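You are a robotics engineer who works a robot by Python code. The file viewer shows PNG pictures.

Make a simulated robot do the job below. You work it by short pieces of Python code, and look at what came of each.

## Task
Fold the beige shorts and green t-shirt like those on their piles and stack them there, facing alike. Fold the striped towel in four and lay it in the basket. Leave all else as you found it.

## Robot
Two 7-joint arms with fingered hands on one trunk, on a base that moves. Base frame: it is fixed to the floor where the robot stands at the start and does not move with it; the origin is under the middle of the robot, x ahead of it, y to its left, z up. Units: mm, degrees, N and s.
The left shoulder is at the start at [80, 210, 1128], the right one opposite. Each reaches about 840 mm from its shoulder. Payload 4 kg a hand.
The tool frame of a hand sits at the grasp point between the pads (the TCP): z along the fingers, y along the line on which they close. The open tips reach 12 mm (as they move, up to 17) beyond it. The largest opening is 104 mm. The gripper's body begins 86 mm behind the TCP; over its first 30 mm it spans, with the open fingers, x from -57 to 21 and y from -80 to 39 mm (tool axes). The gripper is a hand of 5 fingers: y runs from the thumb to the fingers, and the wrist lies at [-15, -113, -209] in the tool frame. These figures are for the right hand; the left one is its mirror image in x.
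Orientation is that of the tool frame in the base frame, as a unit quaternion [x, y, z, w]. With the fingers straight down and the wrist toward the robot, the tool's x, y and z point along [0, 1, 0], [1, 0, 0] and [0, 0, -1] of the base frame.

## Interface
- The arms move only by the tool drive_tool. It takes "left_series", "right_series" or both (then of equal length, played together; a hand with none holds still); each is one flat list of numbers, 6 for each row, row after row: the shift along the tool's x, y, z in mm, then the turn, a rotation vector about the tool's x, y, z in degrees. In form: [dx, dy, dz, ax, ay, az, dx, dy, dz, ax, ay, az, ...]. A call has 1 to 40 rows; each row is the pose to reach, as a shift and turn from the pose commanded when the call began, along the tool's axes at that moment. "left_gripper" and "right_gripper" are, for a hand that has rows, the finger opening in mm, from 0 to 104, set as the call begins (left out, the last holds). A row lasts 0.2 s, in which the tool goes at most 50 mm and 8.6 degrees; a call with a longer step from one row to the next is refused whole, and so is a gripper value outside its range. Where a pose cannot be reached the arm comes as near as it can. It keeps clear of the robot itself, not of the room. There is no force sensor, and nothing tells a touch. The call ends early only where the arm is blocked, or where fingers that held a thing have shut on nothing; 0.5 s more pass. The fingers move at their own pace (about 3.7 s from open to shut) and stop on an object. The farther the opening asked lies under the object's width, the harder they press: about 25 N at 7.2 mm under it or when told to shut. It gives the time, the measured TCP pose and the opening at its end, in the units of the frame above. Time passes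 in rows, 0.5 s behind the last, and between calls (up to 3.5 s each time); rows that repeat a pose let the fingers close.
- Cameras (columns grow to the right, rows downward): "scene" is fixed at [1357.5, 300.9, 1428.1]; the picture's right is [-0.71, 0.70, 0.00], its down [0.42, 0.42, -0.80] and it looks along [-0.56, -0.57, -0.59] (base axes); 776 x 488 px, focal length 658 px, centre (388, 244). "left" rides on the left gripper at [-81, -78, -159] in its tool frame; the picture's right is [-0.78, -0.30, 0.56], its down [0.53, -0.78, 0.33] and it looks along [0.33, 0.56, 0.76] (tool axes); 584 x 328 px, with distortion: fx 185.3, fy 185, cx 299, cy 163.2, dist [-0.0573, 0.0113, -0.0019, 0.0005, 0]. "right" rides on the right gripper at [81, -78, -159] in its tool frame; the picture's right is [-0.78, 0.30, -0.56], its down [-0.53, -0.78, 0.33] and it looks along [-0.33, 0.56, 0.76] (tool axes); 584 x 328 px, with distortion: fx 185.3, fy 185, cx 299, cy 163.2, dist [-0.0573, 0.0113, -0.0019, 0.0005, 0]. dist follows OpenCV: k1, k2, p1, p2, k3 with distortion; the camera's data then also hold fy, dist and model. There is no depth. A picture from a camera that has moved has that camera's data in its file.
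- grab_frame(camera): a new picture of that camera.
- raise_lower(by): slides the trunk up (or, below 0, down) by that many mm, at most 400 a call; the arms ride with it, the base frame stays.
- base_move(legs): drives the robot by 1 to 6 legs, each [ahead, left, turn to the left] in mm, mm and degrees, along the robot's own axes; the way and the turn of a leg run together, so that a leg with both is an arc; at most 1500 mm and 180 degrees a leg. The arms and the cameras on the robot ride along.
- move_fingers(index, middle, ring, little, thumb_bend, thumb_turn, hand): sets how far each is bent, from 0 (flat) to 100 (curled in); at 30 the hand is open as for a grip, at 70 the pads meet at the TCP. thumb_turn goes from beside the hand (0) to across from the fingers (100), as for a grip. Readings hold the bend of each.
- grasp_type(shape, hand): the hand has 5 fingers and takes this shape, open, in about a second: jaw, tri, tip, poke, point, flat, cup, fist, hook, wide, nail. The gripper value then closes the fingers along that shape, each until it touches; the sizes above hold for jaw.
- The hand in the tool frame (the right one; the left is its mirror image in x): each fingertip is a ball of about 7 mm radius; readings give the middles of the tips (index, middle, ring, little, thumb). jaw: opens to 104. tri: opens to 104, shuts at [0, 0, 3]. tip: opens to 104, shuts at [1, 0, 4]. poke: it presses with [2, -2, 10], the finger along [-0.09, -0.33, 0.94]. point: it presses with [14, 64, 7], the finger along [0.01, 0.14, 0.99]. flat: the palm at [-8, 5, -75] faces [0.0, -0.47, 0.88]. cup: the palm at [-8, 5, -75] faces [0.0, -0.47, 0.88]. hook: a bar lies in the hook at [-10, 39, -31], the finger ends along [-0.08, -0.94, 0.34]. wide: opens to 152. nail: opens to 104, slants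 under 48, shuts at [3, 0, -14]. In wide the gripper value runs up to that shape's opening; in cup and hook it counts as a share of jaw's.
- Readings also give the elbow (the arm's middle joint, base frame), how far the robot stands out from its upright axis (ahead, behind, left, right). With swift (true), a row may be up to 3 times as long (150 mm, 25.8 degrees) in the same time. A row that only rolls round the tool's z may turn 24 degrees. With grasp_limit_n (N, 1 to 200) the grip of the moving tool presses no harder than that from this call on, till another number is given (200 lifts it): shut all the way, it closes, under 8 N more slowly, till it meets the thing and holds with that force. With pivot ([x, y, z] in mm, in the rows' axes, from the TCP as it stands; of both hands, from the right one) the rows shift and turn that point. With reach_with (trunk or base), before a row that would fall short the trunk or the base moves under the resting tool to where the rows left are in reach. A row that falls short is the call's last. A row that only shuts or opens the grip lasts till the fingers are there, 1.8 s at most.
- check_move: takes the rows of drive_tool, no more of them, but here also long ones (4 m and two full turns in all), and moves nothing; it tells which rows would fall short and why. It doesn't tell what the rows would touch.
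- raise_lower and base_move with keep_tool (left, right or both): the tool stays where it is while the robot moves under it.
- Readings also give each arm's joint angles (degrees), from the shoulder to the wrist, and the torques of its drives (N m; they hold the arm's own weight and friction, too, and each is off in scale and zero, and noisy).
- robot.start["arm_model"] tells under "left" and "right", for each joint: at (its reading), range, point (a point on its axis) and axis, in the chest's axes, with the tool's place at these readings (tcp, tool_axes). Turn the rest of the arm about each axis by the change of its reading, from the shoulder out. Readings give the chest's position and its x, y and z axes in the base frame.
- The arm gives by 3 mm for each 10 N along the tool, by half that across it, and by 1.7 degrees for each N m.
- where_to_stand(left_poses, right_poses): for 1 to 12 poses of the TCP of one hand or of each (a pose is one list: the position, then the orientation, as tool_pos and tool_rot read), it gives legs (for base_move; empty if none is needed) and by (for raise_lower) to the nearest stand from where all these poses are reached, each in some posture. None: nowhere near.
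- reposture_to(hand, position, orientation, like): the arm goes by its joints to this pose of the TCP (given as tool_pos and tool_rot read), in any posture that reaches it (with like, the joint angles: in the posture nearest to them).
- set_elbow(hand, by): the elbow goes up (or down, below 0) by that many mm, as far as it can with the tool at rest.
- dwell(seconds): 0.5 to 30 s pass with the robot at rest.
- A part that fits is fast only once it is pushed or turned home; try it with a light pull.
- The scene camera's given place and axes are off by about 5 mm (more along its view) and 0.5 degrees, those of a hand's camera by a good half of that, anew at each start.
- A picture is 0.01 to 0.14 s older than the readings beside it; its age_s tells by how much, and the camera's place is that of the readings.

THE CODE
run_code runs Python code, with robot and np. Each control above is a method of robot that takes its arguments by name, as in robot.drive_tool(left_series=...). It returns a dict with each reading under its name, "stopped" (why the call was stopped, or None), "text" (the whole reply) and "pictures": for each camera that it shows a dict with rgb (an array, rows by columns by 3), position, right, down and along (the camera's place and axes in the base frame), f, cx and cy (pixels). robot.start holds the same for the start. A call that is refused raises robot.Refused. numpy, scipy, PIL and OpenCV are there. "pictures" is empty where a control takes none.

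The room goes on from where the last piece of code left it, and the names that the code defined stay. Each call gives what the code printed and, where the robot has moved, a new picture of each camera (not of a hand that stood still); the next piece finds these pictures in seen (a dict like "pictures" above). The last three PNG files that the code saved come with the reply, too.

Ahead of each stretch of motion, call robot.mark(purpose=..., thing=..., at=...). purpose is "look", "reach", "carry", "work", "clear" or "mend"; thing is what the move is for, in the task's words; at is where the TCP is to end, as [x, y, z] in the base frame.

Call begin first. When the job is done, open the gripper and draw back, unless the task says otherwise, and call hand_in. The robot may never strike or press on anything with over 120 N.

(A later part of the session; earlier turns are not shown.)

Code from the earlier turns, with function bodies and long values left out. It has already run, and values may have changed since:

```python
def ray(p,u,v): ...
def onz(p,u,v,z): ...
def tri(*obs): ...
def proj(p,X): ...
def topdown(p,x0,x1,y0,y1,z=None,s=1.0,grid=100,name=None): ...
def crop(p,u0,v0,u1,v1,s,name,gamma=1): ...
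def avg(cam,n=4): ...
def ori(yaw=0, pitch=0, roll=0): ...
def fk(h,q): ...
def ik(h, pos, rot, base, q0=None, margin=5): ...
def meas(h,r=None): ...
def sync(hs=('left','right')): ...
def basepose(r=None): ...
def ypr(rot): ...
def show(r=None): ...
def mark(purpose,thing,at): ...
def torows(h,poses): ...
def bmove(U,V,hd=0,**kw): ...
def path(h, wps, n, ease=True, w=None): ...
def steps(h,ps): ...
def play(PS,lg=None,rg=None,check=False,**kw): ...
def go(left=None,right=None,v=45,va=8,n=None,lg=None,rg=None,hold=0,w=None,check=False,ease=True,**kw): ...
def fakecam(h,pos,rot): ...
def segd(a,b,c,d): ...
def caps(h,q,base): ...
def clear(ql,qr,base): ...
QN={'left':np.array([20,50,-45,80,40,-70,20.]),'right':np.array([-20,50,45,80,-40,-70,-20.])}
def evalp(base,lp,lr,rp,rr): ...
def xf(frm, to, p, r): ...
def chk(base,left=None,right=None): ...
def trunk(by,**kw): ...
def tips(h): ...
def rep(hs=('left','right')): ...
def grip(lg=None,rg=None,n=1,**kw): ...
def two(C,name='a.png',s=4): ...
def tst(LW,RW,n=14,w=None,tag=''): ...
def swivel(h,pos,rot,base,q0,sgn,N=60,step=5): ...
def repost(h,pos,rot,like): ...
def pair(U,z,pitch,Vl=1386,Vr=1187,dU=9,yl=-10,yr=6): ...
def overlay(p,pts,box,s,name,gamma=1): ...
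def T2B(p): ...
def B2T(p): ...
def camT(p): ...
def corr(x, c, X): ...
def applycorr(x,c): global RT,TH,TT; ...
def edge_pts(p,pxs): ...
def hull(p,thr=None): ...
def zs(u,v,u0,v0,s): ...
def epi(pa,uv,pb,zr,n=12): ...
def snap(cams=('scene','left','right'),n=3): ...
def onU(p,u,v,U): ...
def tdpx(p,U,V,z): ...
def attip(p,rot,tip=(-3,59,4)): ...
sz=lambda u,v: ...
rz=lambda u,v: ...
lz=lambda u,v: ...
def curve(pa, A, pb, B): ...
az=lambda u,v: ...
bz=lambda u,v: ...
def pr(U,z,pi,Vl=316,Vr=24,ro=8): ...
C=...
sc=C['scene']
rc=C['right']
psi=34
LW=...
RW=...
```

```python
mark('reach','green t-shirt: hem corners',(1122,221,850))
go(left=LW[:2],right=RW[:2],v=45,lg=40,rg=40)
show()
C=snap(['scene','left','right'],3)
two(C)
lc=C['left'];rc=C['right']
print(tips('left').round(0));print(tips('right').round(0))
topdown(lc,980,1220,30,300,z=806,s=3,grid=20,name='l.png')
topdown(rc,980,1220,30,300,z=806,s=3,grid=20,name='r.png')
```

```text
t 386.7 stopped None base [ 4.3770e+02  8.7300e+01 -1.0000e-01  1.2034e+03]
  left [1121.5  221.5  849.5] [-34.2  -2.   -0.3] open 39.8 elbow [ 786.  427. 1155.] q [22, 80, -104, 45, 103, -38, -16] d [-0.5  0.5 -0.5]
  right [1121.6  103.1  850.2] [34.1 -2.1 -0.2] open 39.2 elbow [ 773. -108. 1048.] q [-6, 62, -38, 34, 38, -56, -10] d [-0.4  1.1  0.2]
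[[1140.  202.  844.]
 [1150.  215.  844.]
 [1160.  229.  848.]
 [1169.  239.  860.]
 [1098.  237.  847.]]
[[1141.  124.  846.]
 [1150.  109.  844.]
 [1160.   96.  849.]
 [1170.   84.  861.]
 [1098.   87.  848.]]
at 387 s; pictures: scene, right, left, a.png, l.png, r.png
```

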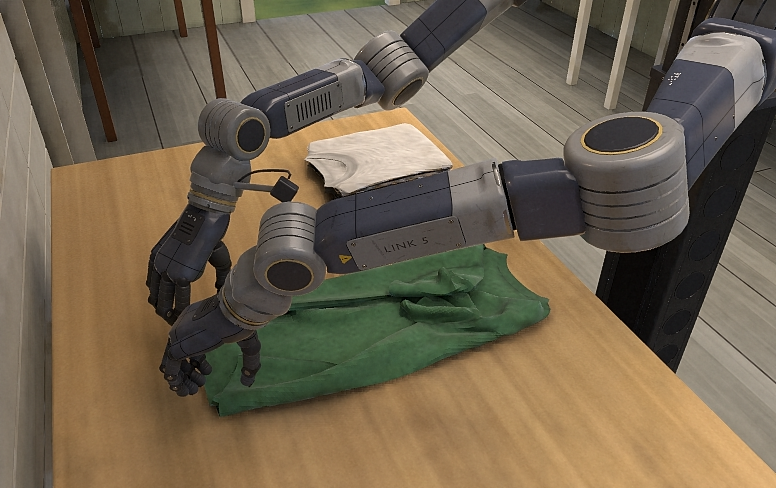

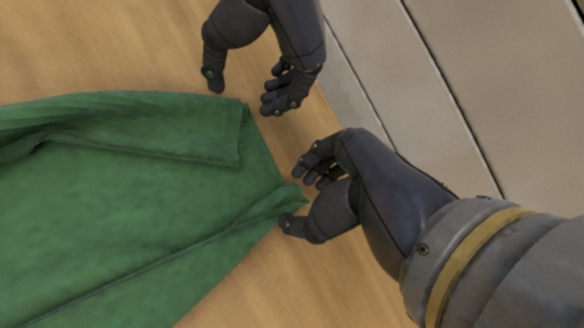

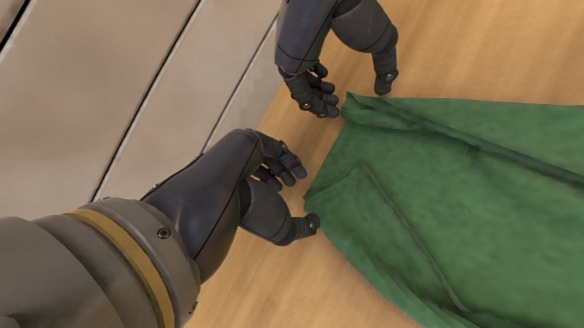

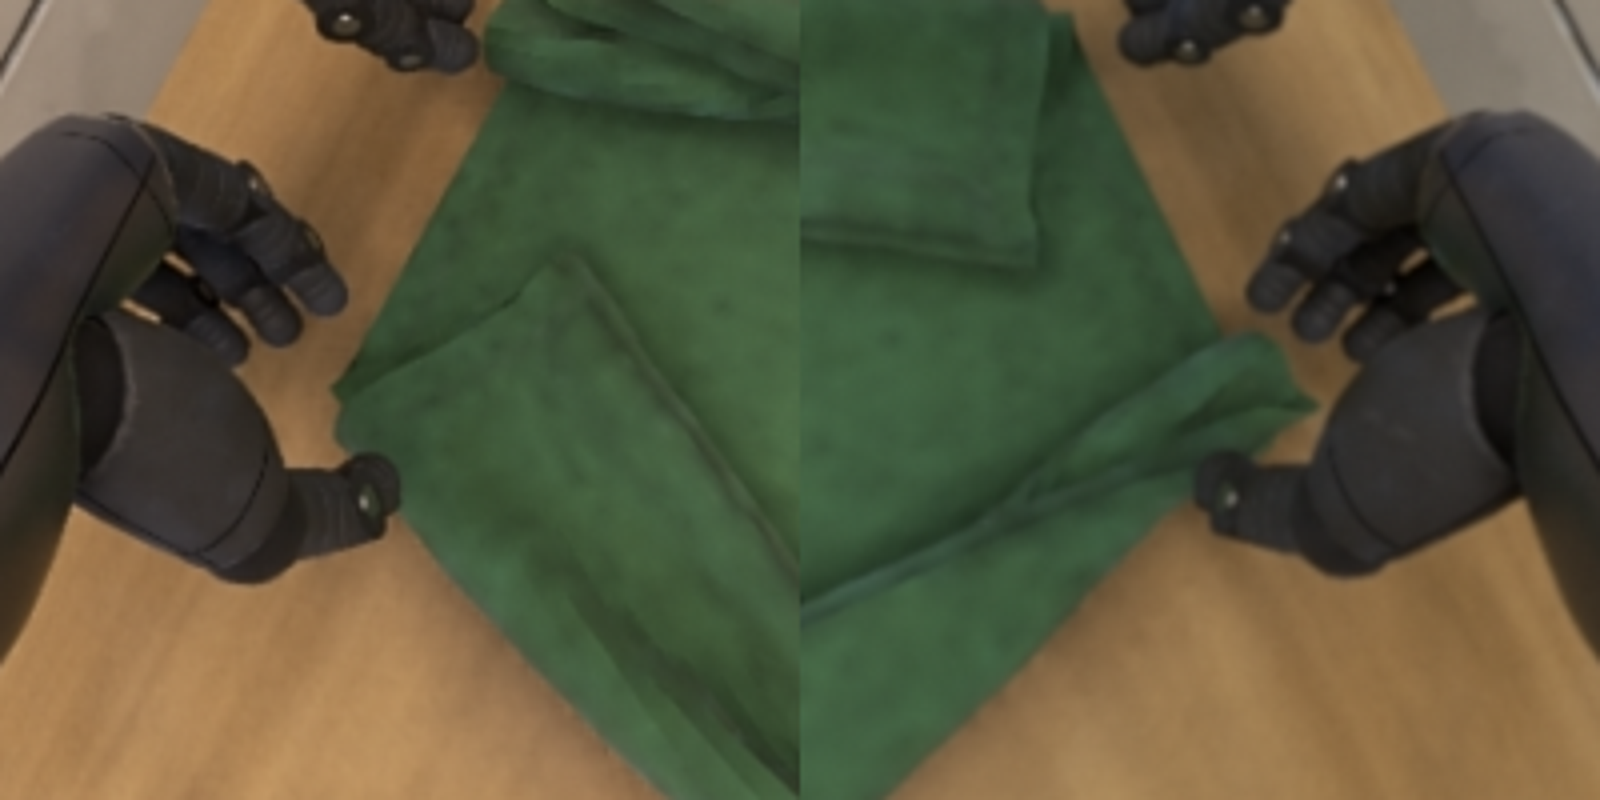

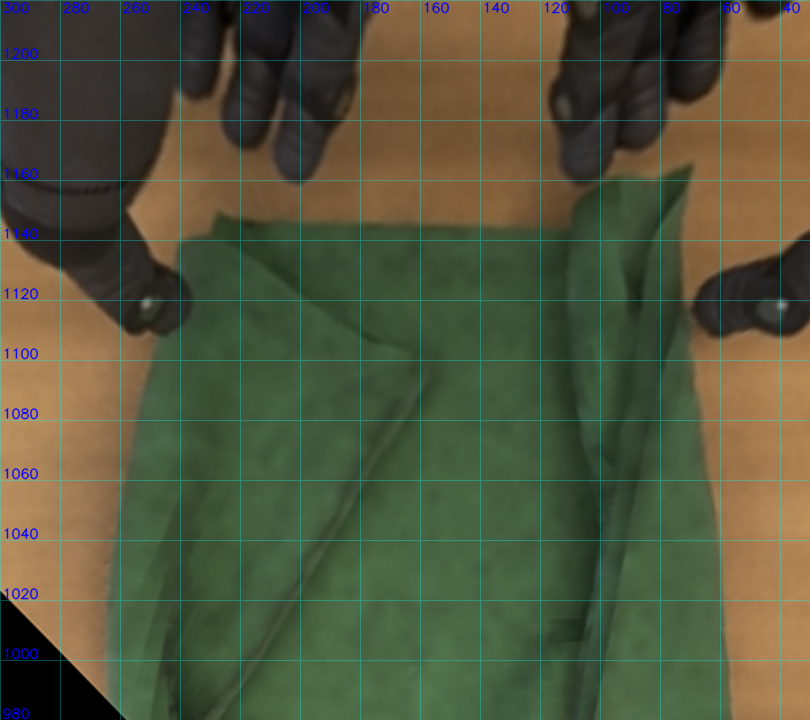

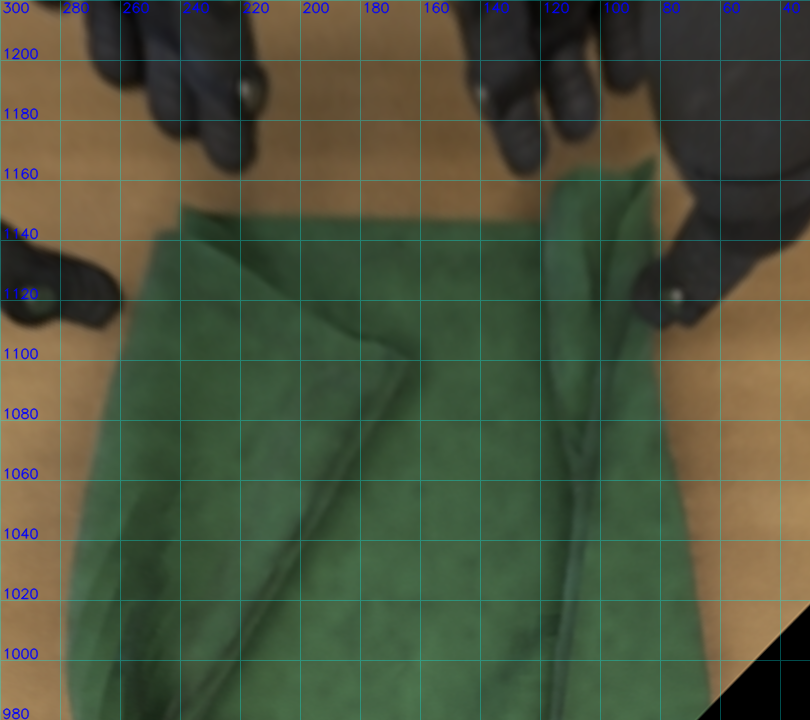

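```python
mark('reach','green t-shirt: pinch the hem corners',(1124,220,812))
go(left=[((1124,220,830),ori(-psi,-1,0)),((1124,220,811),ori(-psi,-1,0))],right=[((1124,105,830),ori(psi,-1,0)),((1124,105,811),ori(psi,-1,0))],v=15)
show()
grip(0,0,n=2)
mark('work','green t-shirt: fold the hem up to the shoulders',(1062,220,900))
go(left=[((1116,220,835),ori(-psi,-1,0)),((1062,221,900),ori(-psi,0,0))],right=[((1116,105,835),ori(psi,-1,0)),((1062,105,900),ori(psi,0,0))],v=25)
show()
C=snap(['scene','left','right'],3)
two(C)
crop(C['scene'],130,200,600,440,2.7,'b.png',1.4)
```

```text
t 388.0 stopped None base [ 4.3770e+02  8.7300e+01 -1.0000e-01  1.2036e+03]
  left [1123.9  219.9  813.8] [-34.1  -1.   -0. ] open 40.3 elbow [ 784.  415. 1127.] q [20, 74, -102, 39, 102, -35, -21] d [-0.1 -0.1  2.8]
  right [1124.5  107.2  816.6] [34.1 -1.2 -0.1] open 40.3 elbow [ 770.  -97. 1045.] q [-8, 61, -36, 27, 39, -49, -14] d [0.5 2.2 5.6]
t 392.9 stopped None base [ 4.3770e+02  8.7400e+01 -1.0000e-01  1.2037e+03]
  left [1061.6  221.2  900.1] [-34.1   0.1  -0.1] open 0.0 elbow [ 756.  481. 1212.] q [34, 90, -110, 71, 94, -34, 4] d [-0.4  0.2  0.1]
  right [1061.7  106.2  899.9] [34.1 -0.   0. ] open 0.0 elbow [ 745. -139. 1010.] q [1, 53, -39, 63, 31, -69, 0] d [-0.3  1.2 -0.1]
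at 393 s; pictures: scene, right, left, a.png, b.png
```

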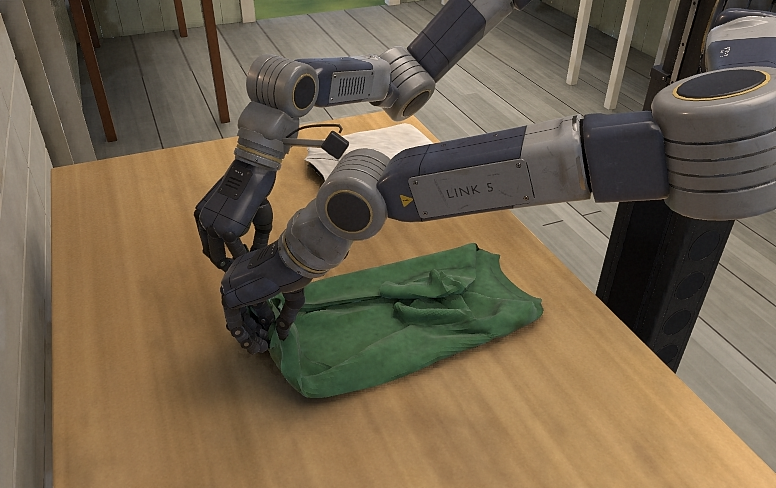

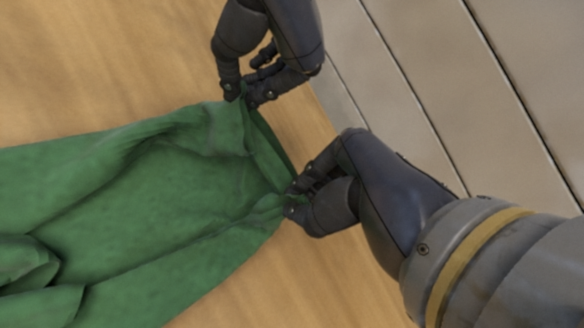

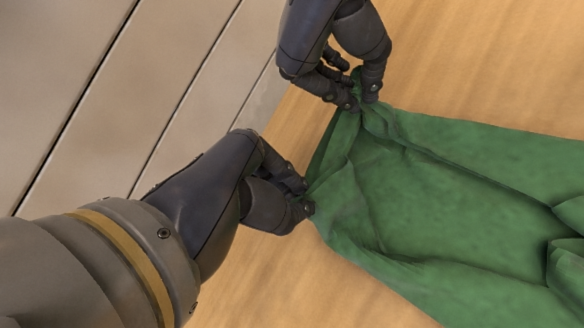

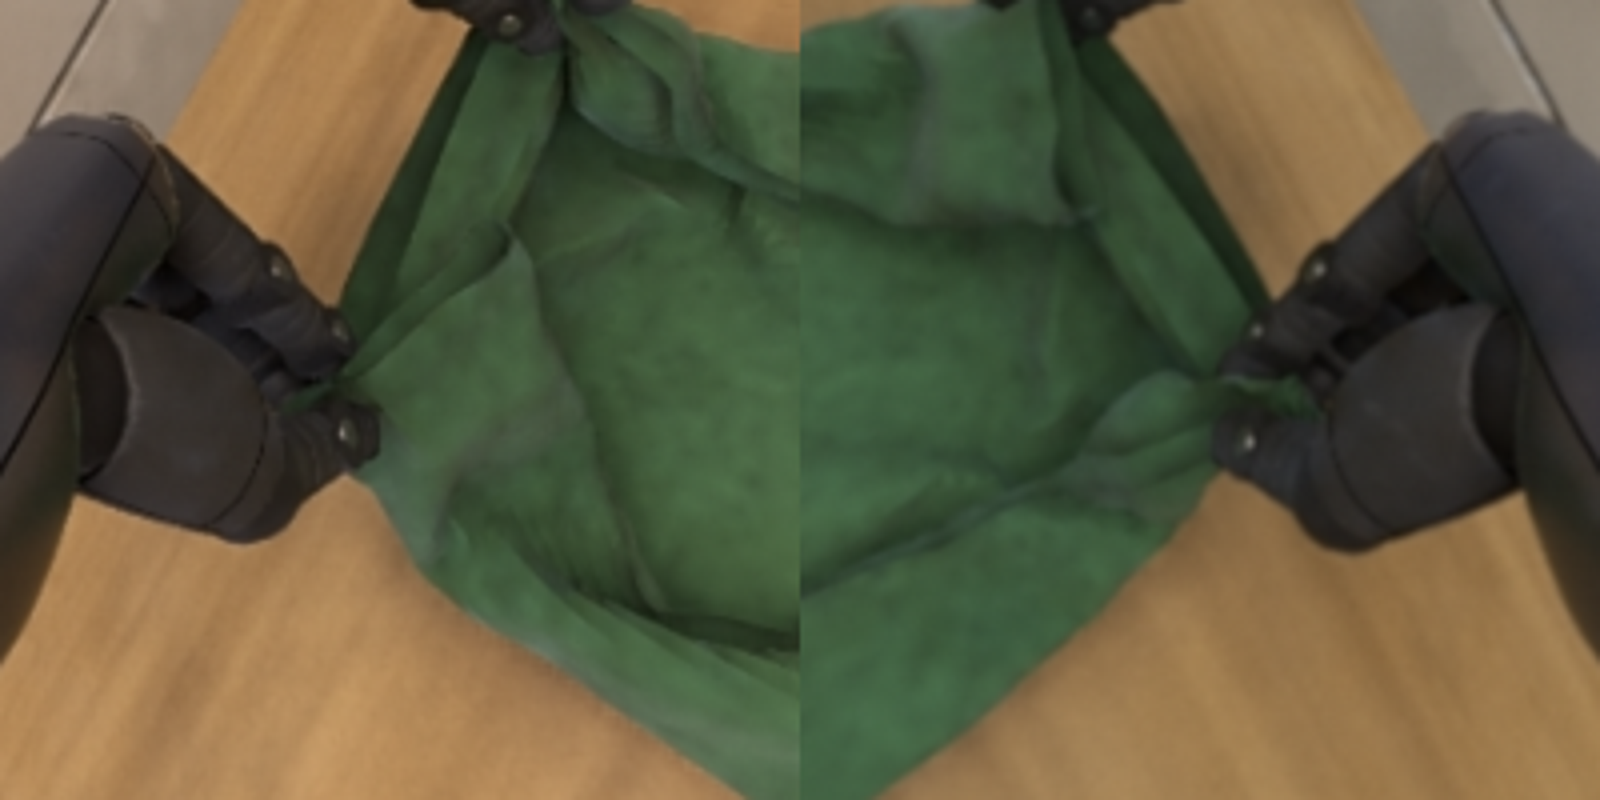

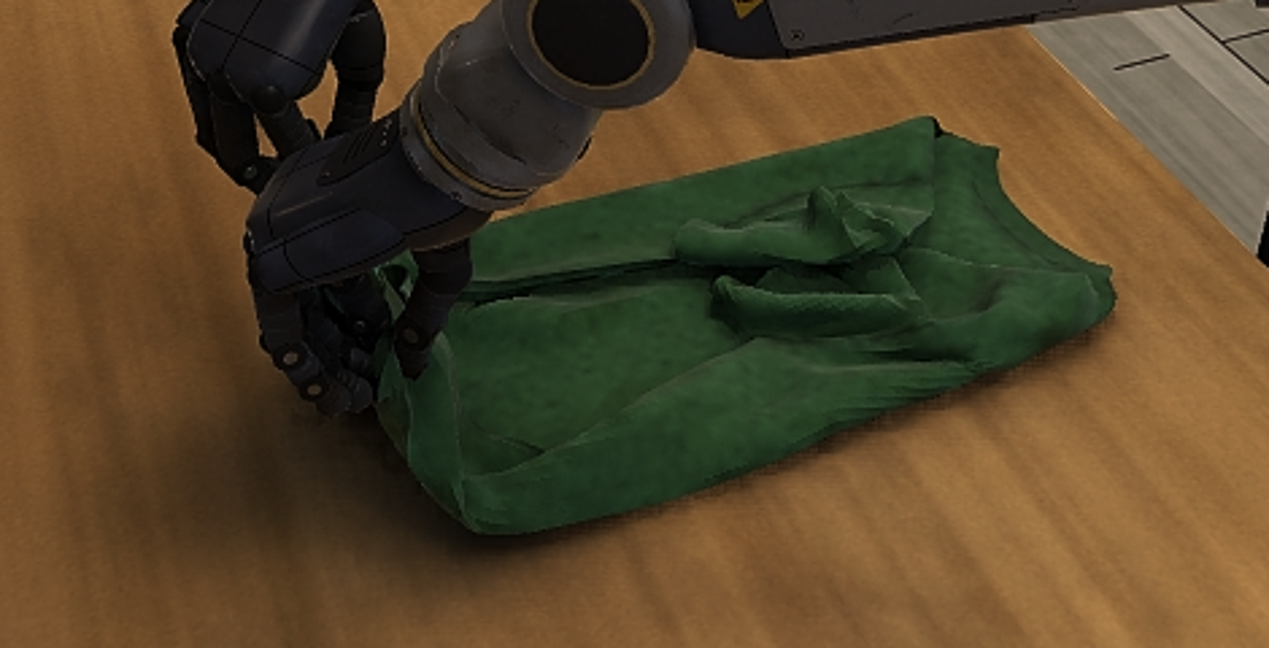

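```python
mark('work','green t-shirt: fold the hem up to the shoulders',(850,228,935))
go(left=[((990,228,938),ori(-30,4,0))],right=[((990,98,938),ori(30,4,0))],v=30)
bmove(298,87.4,0)
show()
C=snap(['scene','left','right'],3)
two(C)
topdown(C['scene'],600,1100,-50,400,z=806,s=2,grid=50,name='td.png')
crop(C['scene'],230,180,620,440,3,'b.png',1.4)
```

```text
t 397.2 stopped None base [ 300.5   90.1   -0.  1202.7]
  left [849.7 230.8 937.7] [-29.7   4.2  -0.1] open 0.0 elbow [ 567.  529. 1242.] q [47, 96, -109, 96, 72, -32, 33] d [0. 0. 0.]
  right [849.9 102.  937.7] [30.4  3.9 -0.2] open 0.0 elbow [ 570. -158.  976.] q [7, 44, -42, 89, 23, -80, 12] d [0. 0. 0.]
at 397 s; pictures: scene, right, left, a.png, td.png, b.png
```

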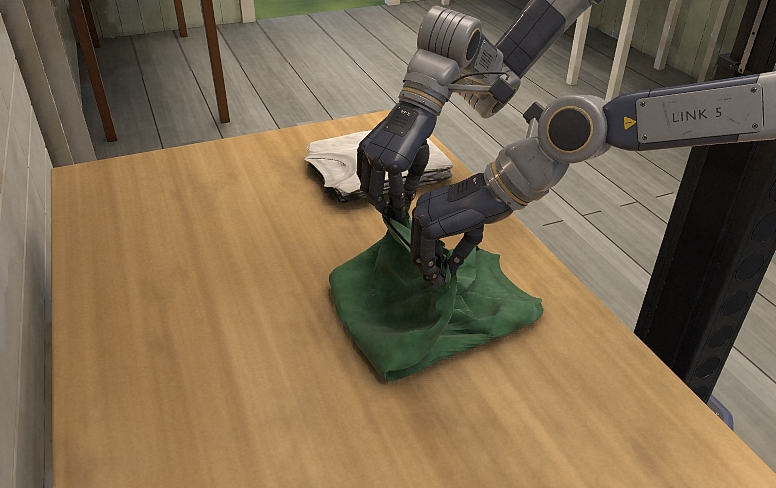

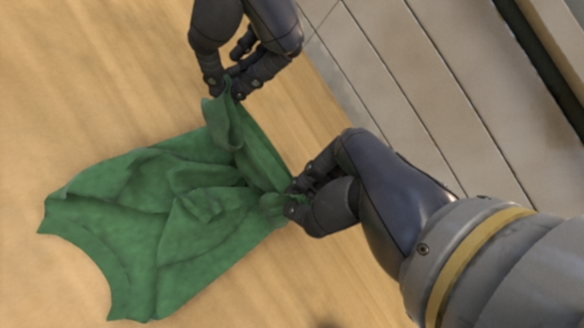

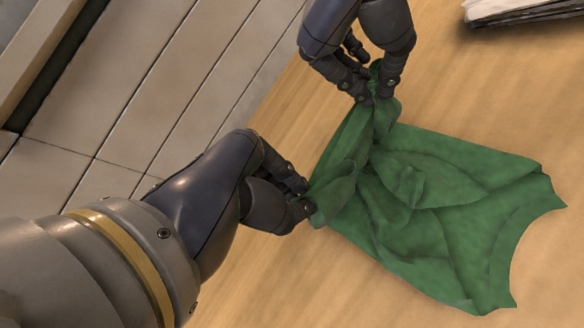

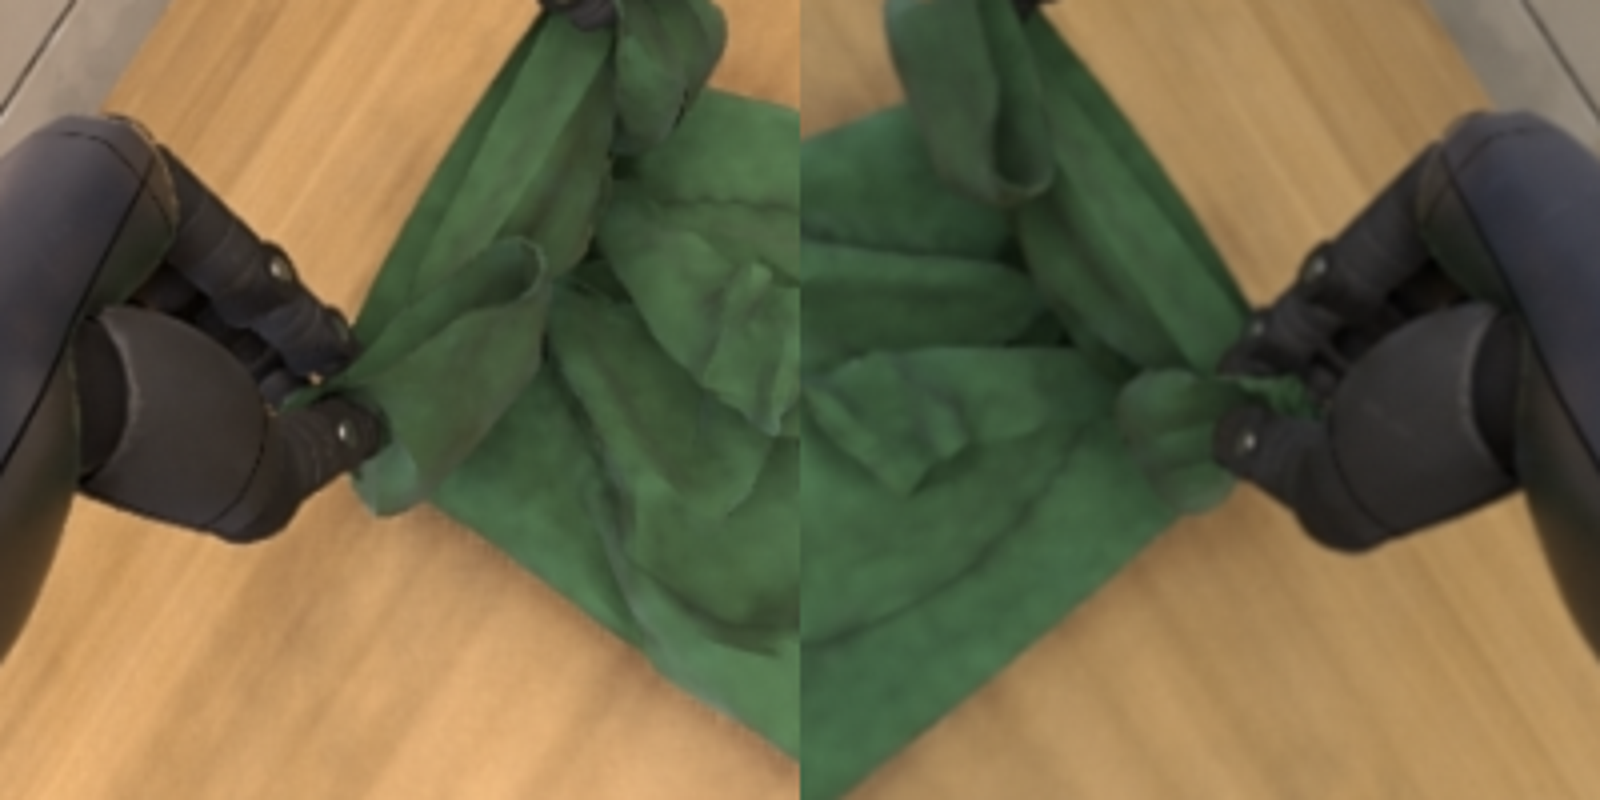

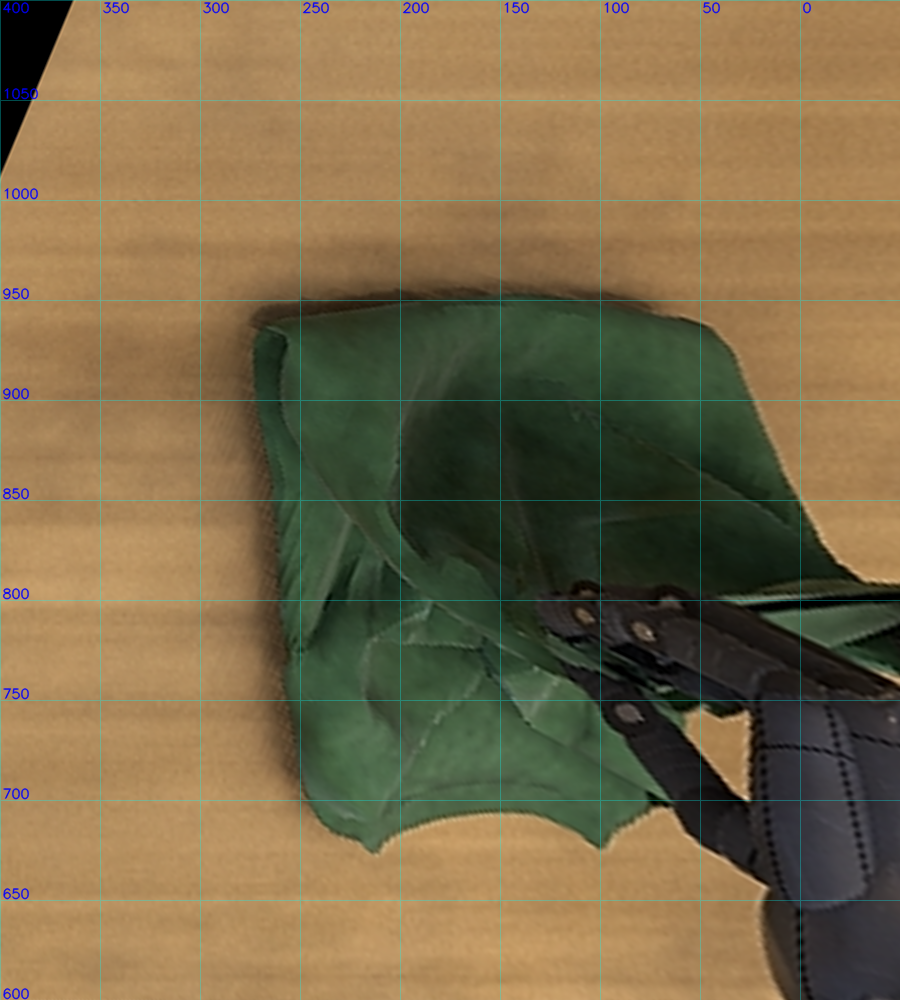

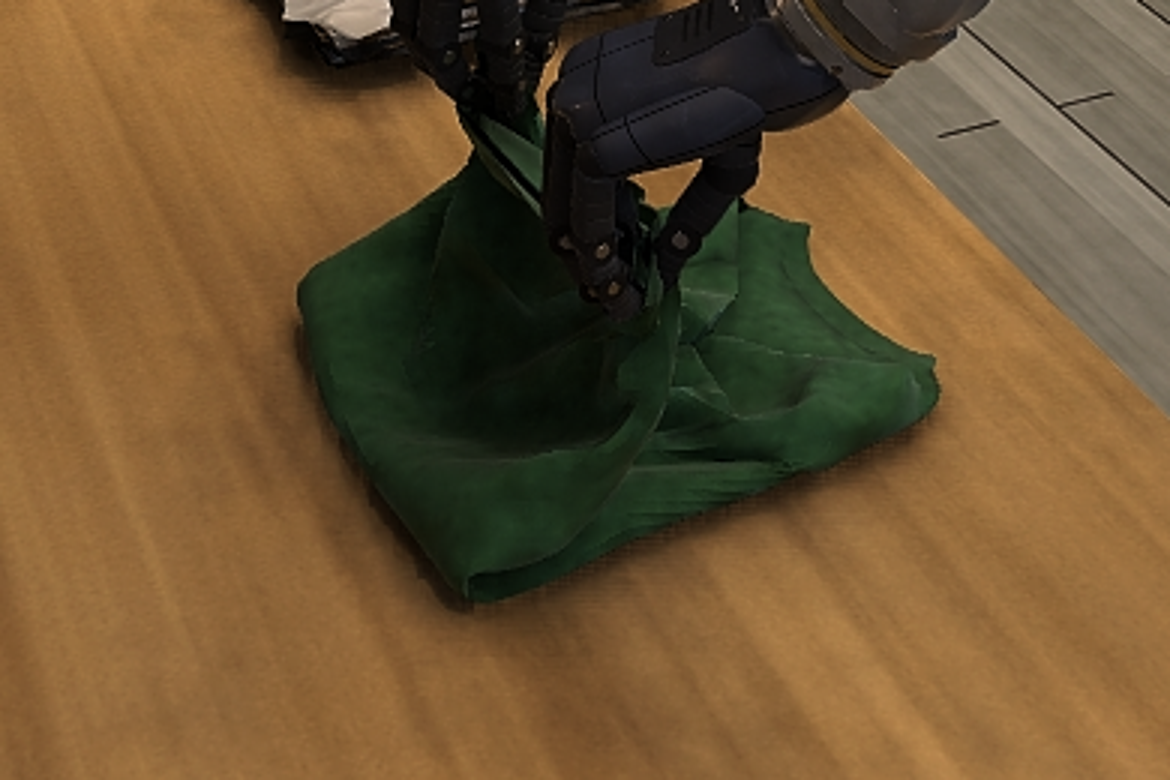

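```python
mark('work','green t-shirt: fold the hem up to the shoulders',(738,227,868))
LW=[((790,229,905),ori(-29,12,0)),((738,227,868),ori(-28,22,0))]
RW=[((790,98,905),ori(29,12,0)),((738,95,868),ori(28,22,0))]
if tst(LW,RW,8):
    go(left=LW,right=RW,v=25,va=5)
    show()
    C=snap(['scene','left','right'],3)
    two(C)
    topdown(C['scene'],600,1100,-50,400,z=815,s=2,grid=50,name='td.png')
    crop(C['scene'],280,180,620,420,3.4,'b.png',1.4)
```

```text
every row is in reach
t 399.2 stopped None base [ 300.6   90.2   -0.  1202.7]
  left [737.5 226.8 867.9] [-28.3  21.8   0.2] open 0.0 elbow [ 404.  564. 1062.] q [80, 60, -123, 118, 6, -29, 50] d [-0.5 -0.2 -0.1]
  right [737.4  94.6 868.1] [27.9 22.2 -0.4] open 0.0 elbow [ 324. -114.  907.] q [23, -7, -48, 113, -1, -49, -6] d [-0.6 -0.4  0.1]
at 399 s; pictures: scene, right, left, a.png, td.png, b.png
```

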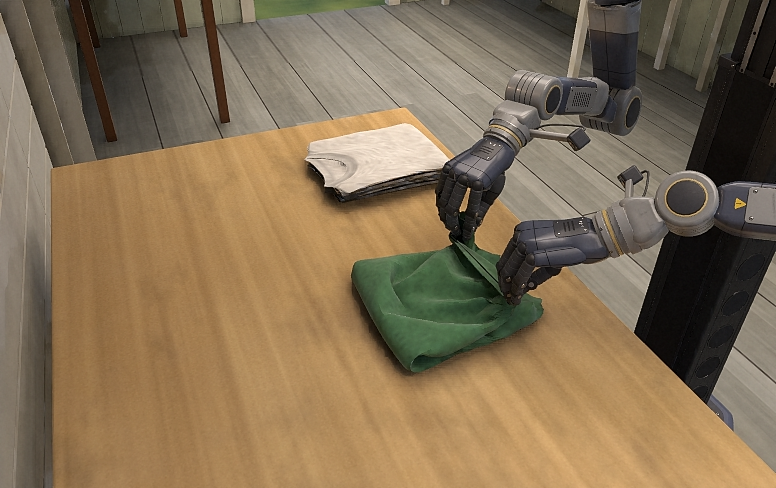

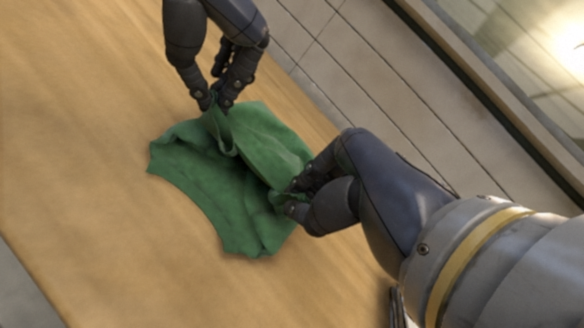

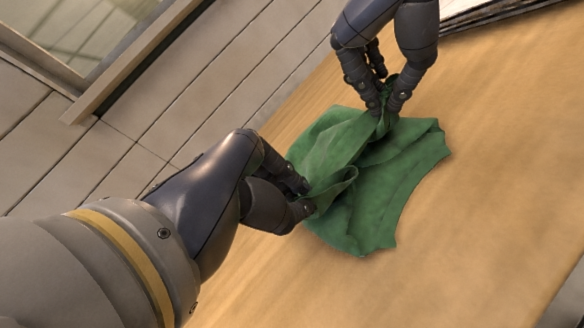

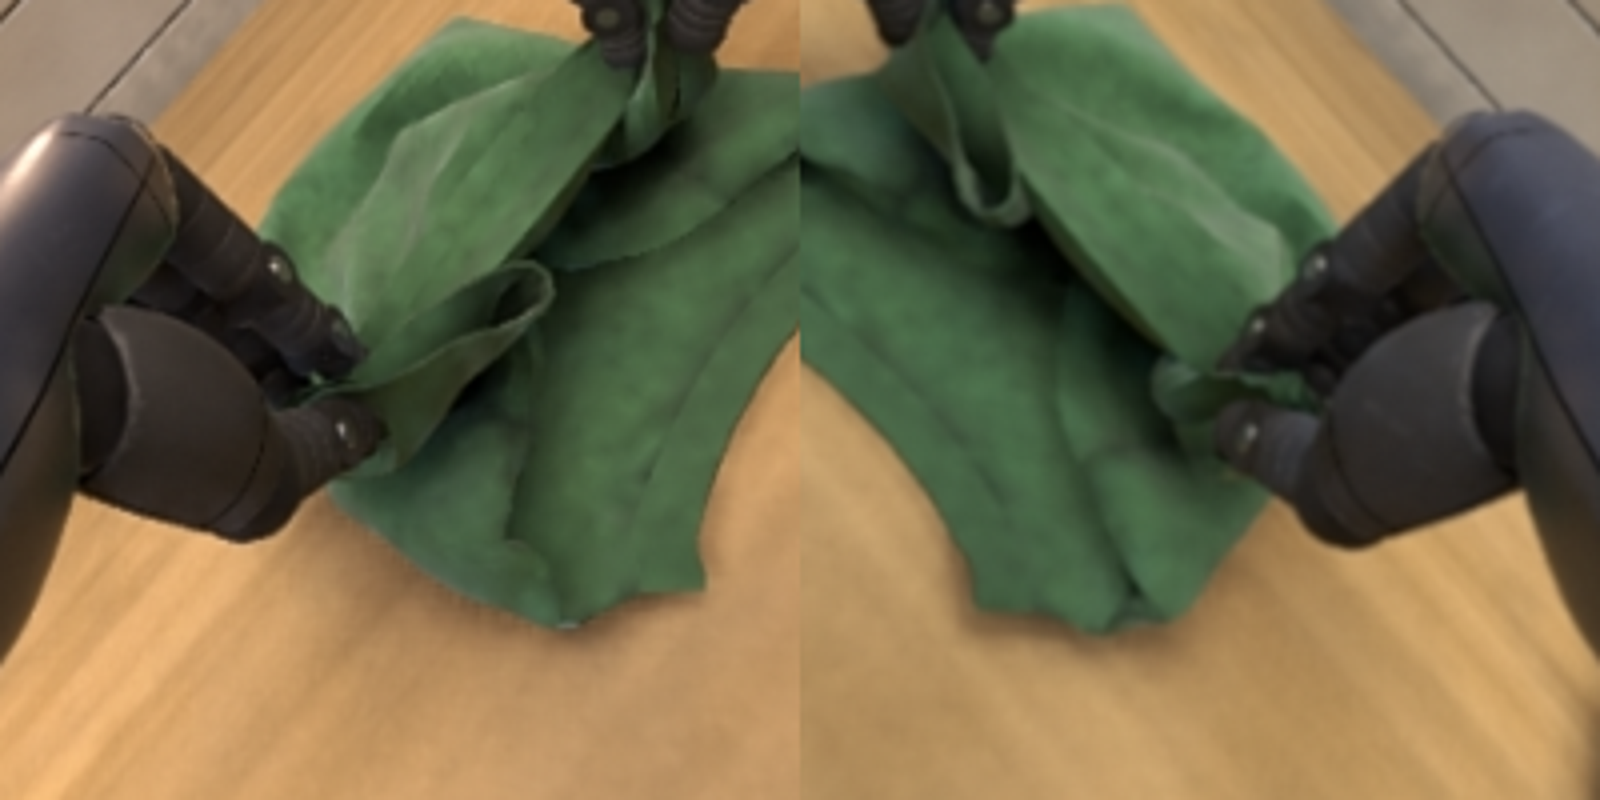

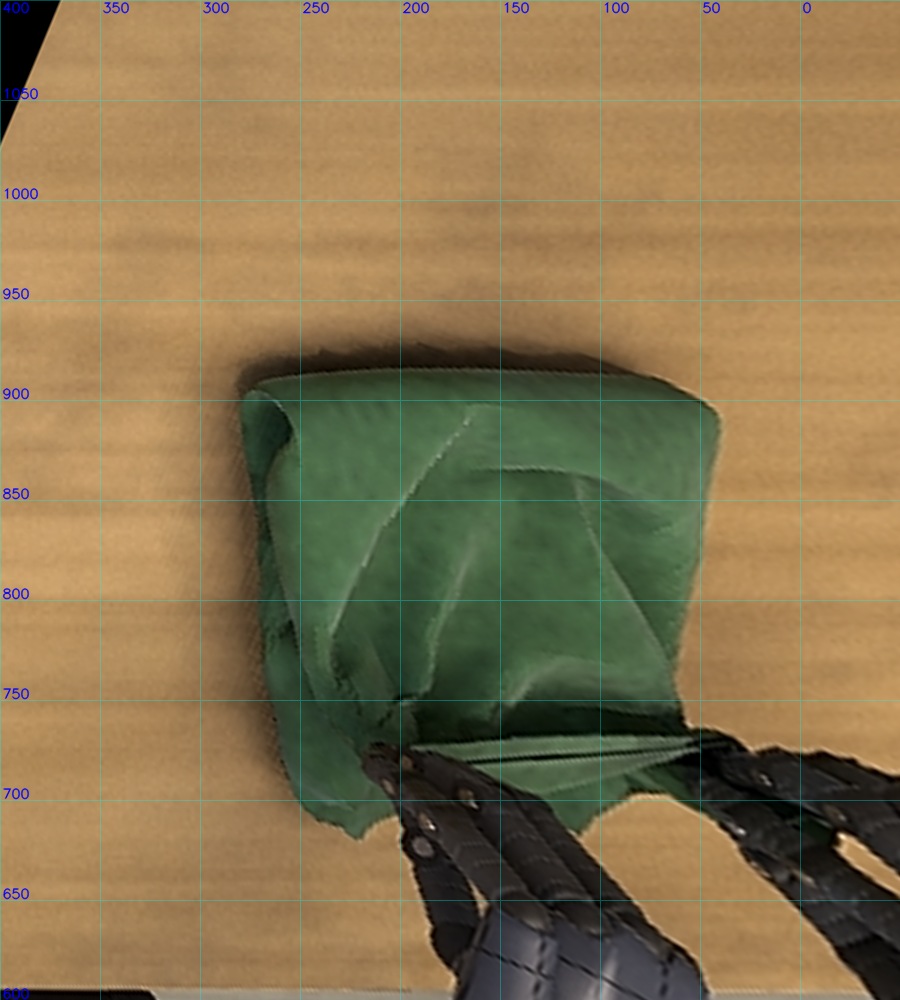

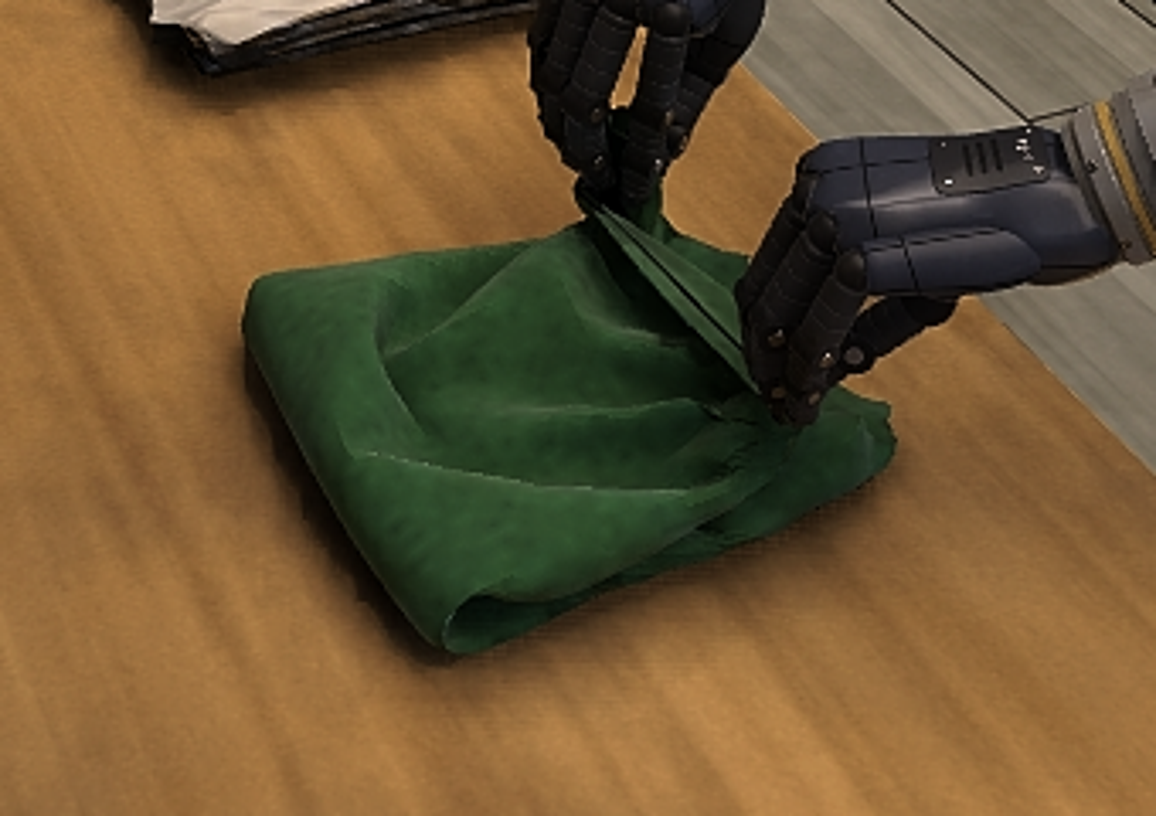

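```python
mark('work','green t-shirt: lay the hem on the shoulders',(711,229,835))
LW=[((711,229,835),ori(-28,26,0))]
RW=[((711,93,835),ori(28,26,0))]
if tst(LW,RW,4):
    go(left=LW,right=RW,v=14,va=4)
    mark('clear','green t-shirt: let go of the hem',(711,229,835))
    grip(30,30,n=2)
    show()
    C=snap(['scene','left','right'],3)
    two(C)
    topdown(C['scene'],600,1100,-50,400,z=815,s=2,grid=50,name='td.png')
    crop(C['scene'],280,180,620,420,3.4,'b.png',1.4)
    print(tips('left').round(0));print(tips('right').round(0))
```

```text
every row is in reach
t 402.0 stopped None base [ 300.6   90.2   -0.  1202.6]
  left [710.5 229.2 834.7] [-28.1  26.   -0.2] open 31.4 elbow [ 335.  541. 1028.] q [96, 52, -135, 115, -8, -19, 47] d [-0.5  0.2 -0.3]
  right [710.6  93.2 834.8] [27.9 25.9  0.1] open 31.4 elbow [260. -95. 927.] q [19, -20, -39, 112, 5, -34, -20] d [-0.4  0.2 -0.2]
[[727. 214. 841.]
 [735. 228. 841.]
 [742. 243. 843.]
 [745. 258. 857.]
 [693. 239. 821.]]
[[727. 109. 840.]
 [735.  93. 841.]
 [741.  79. 843.]
 [745.  64. 857.]
 [694.  84. 821.]]
at 402 s; pictures: scene, right, left, a.png, td.png, b.png
```

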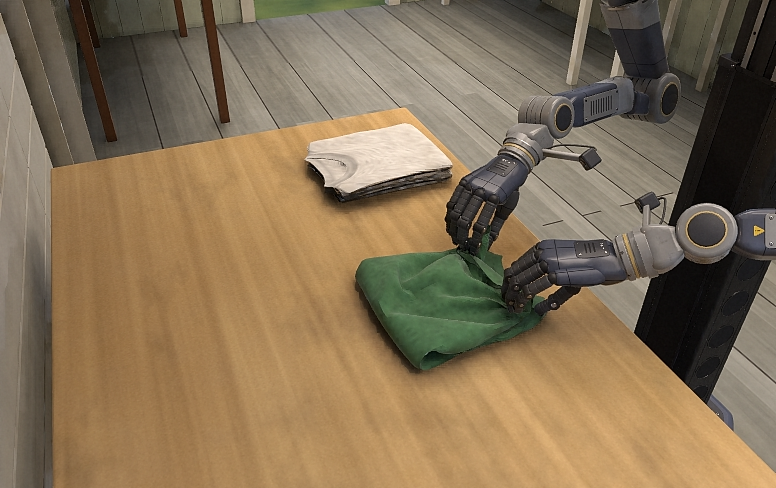

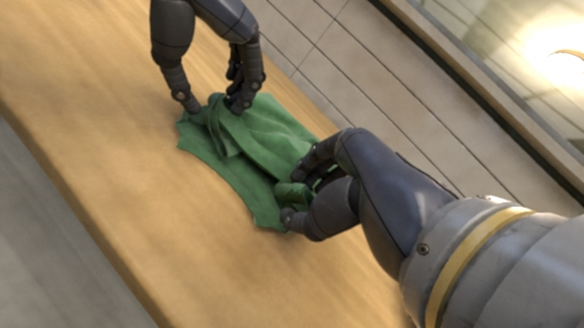

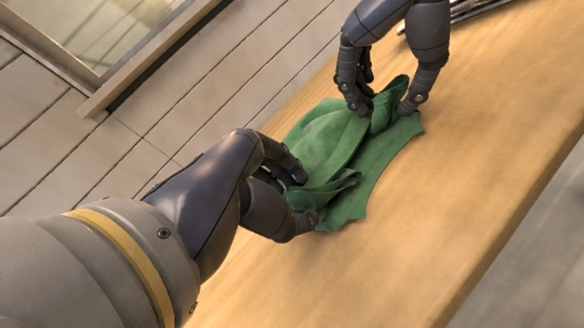

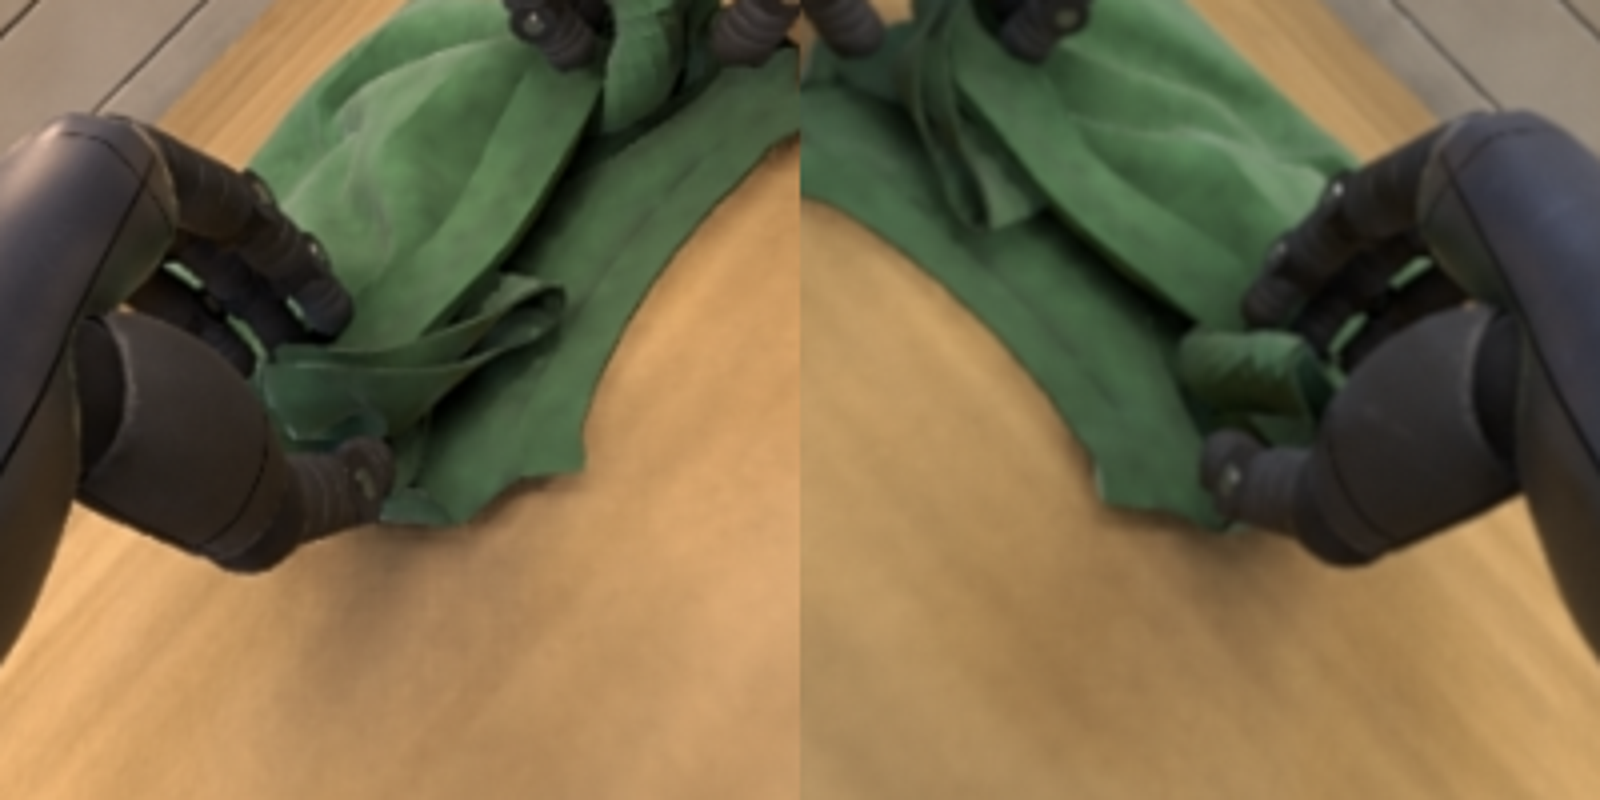

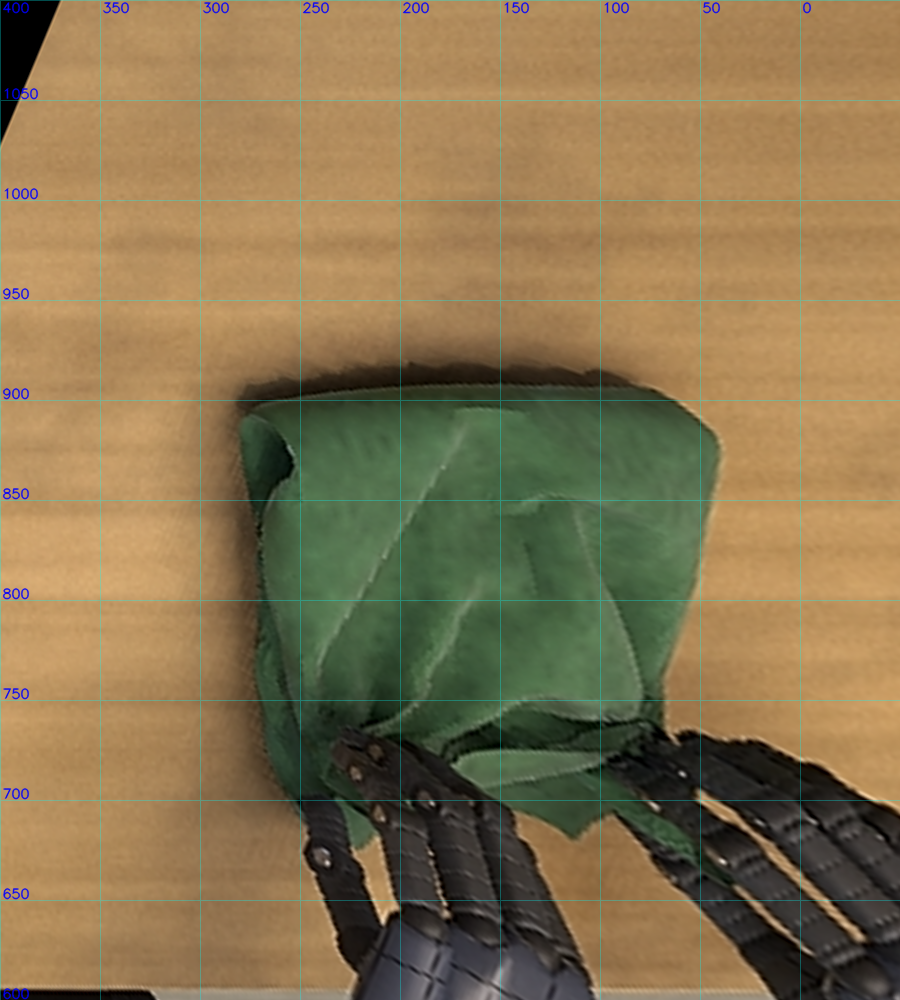

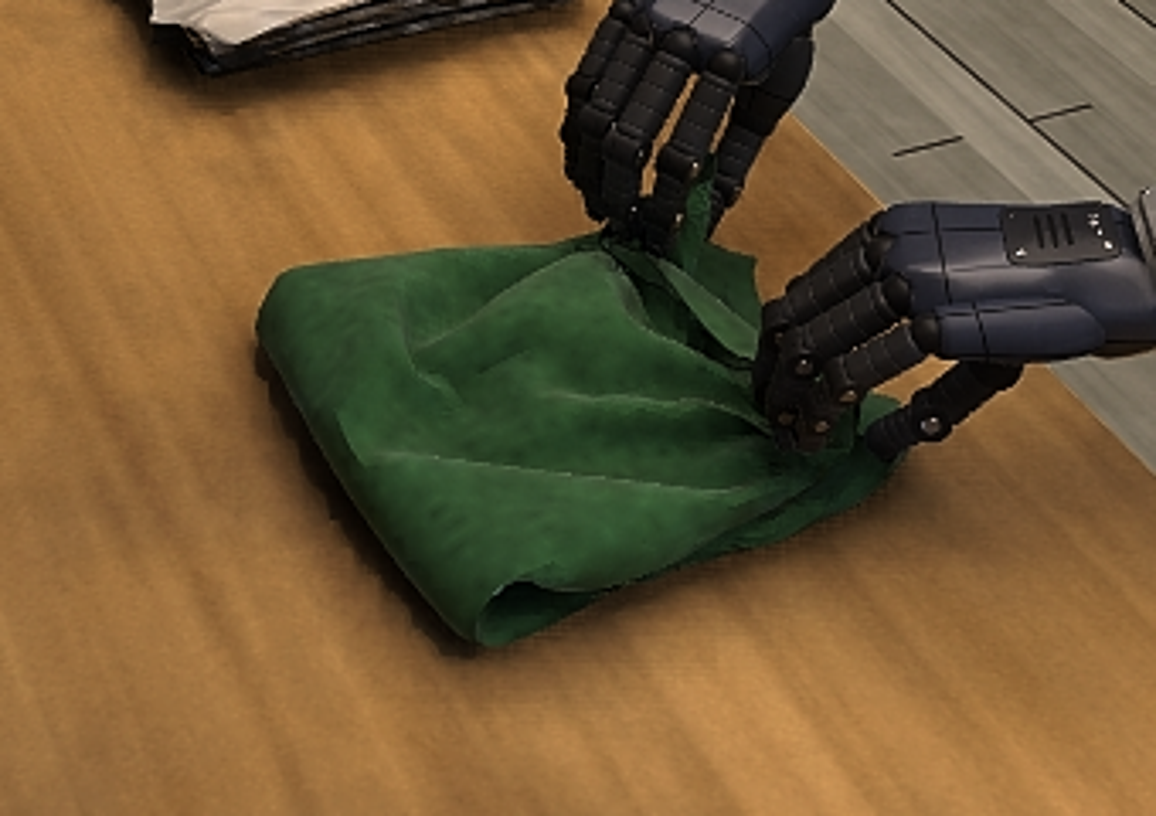

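```python
mark('clear','green t-shirt: brush the hem edge flat and lift off',(672,231,880))
LW=[((690,230,835),ori(-27,18,0)),((664,232,838),ori(-26,10,0)),((668,238,885),ori(-25,2,0))]
RW=[((690,92,835),ori(27,18,0)),((664,90,838),ori(26,10,0)),((668,86,885),ori(25,2,0))]
LW2=[((780,245,915),ori(-23,-10,0)),((880,248,885),ori(-22,-20,0))]
RW2=[((780,84,915),ori(23,-10,0)),((880,84,885),ori(22,-20,0))]
if tst(LW+LW2,RW+RW2,20):
    go(left=LW,right=RW,v=20,va=5)
    mark('reach','green t-shirt: the fold, to lift it onto its pile',(880,248,885))
    go(left=LW2,right=RW2,v=40,lg=44,rg=44)
    show()
    C=snap(['scene','left','right'],3)
    two(C)
    topdown(C['scene'],600,1100,-50,400,z=815,s=2,grid=50,name='td.png')
    crop(C['scene'],280,180,620,420,3.4,'b.png',1.4)
```

```text
every row is in reach
t 406.2 stopped None base [ 300.6   90.2   -0.  1202.5]
  left [880.2 247.9 885.1] [-22.3 -19.9  -0. ] open 43.4 elbow [ 621.  468. 1159.] q [31, 81, -94, 67, 79, -66, 16] d [ 0.2 -0.1  0.1]
  right [880.5  83.9 884.2] [ 22.2 -19.8  -0.1] open 43.7 elbow [ 630. -132. 1040.] q [-1, 60, -46, 56, 34, -86, 16] d [ 0.5 -0.1 -0.8]
at 406 s; pictures: scene, right, left, a.png, td.png, b.png
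```

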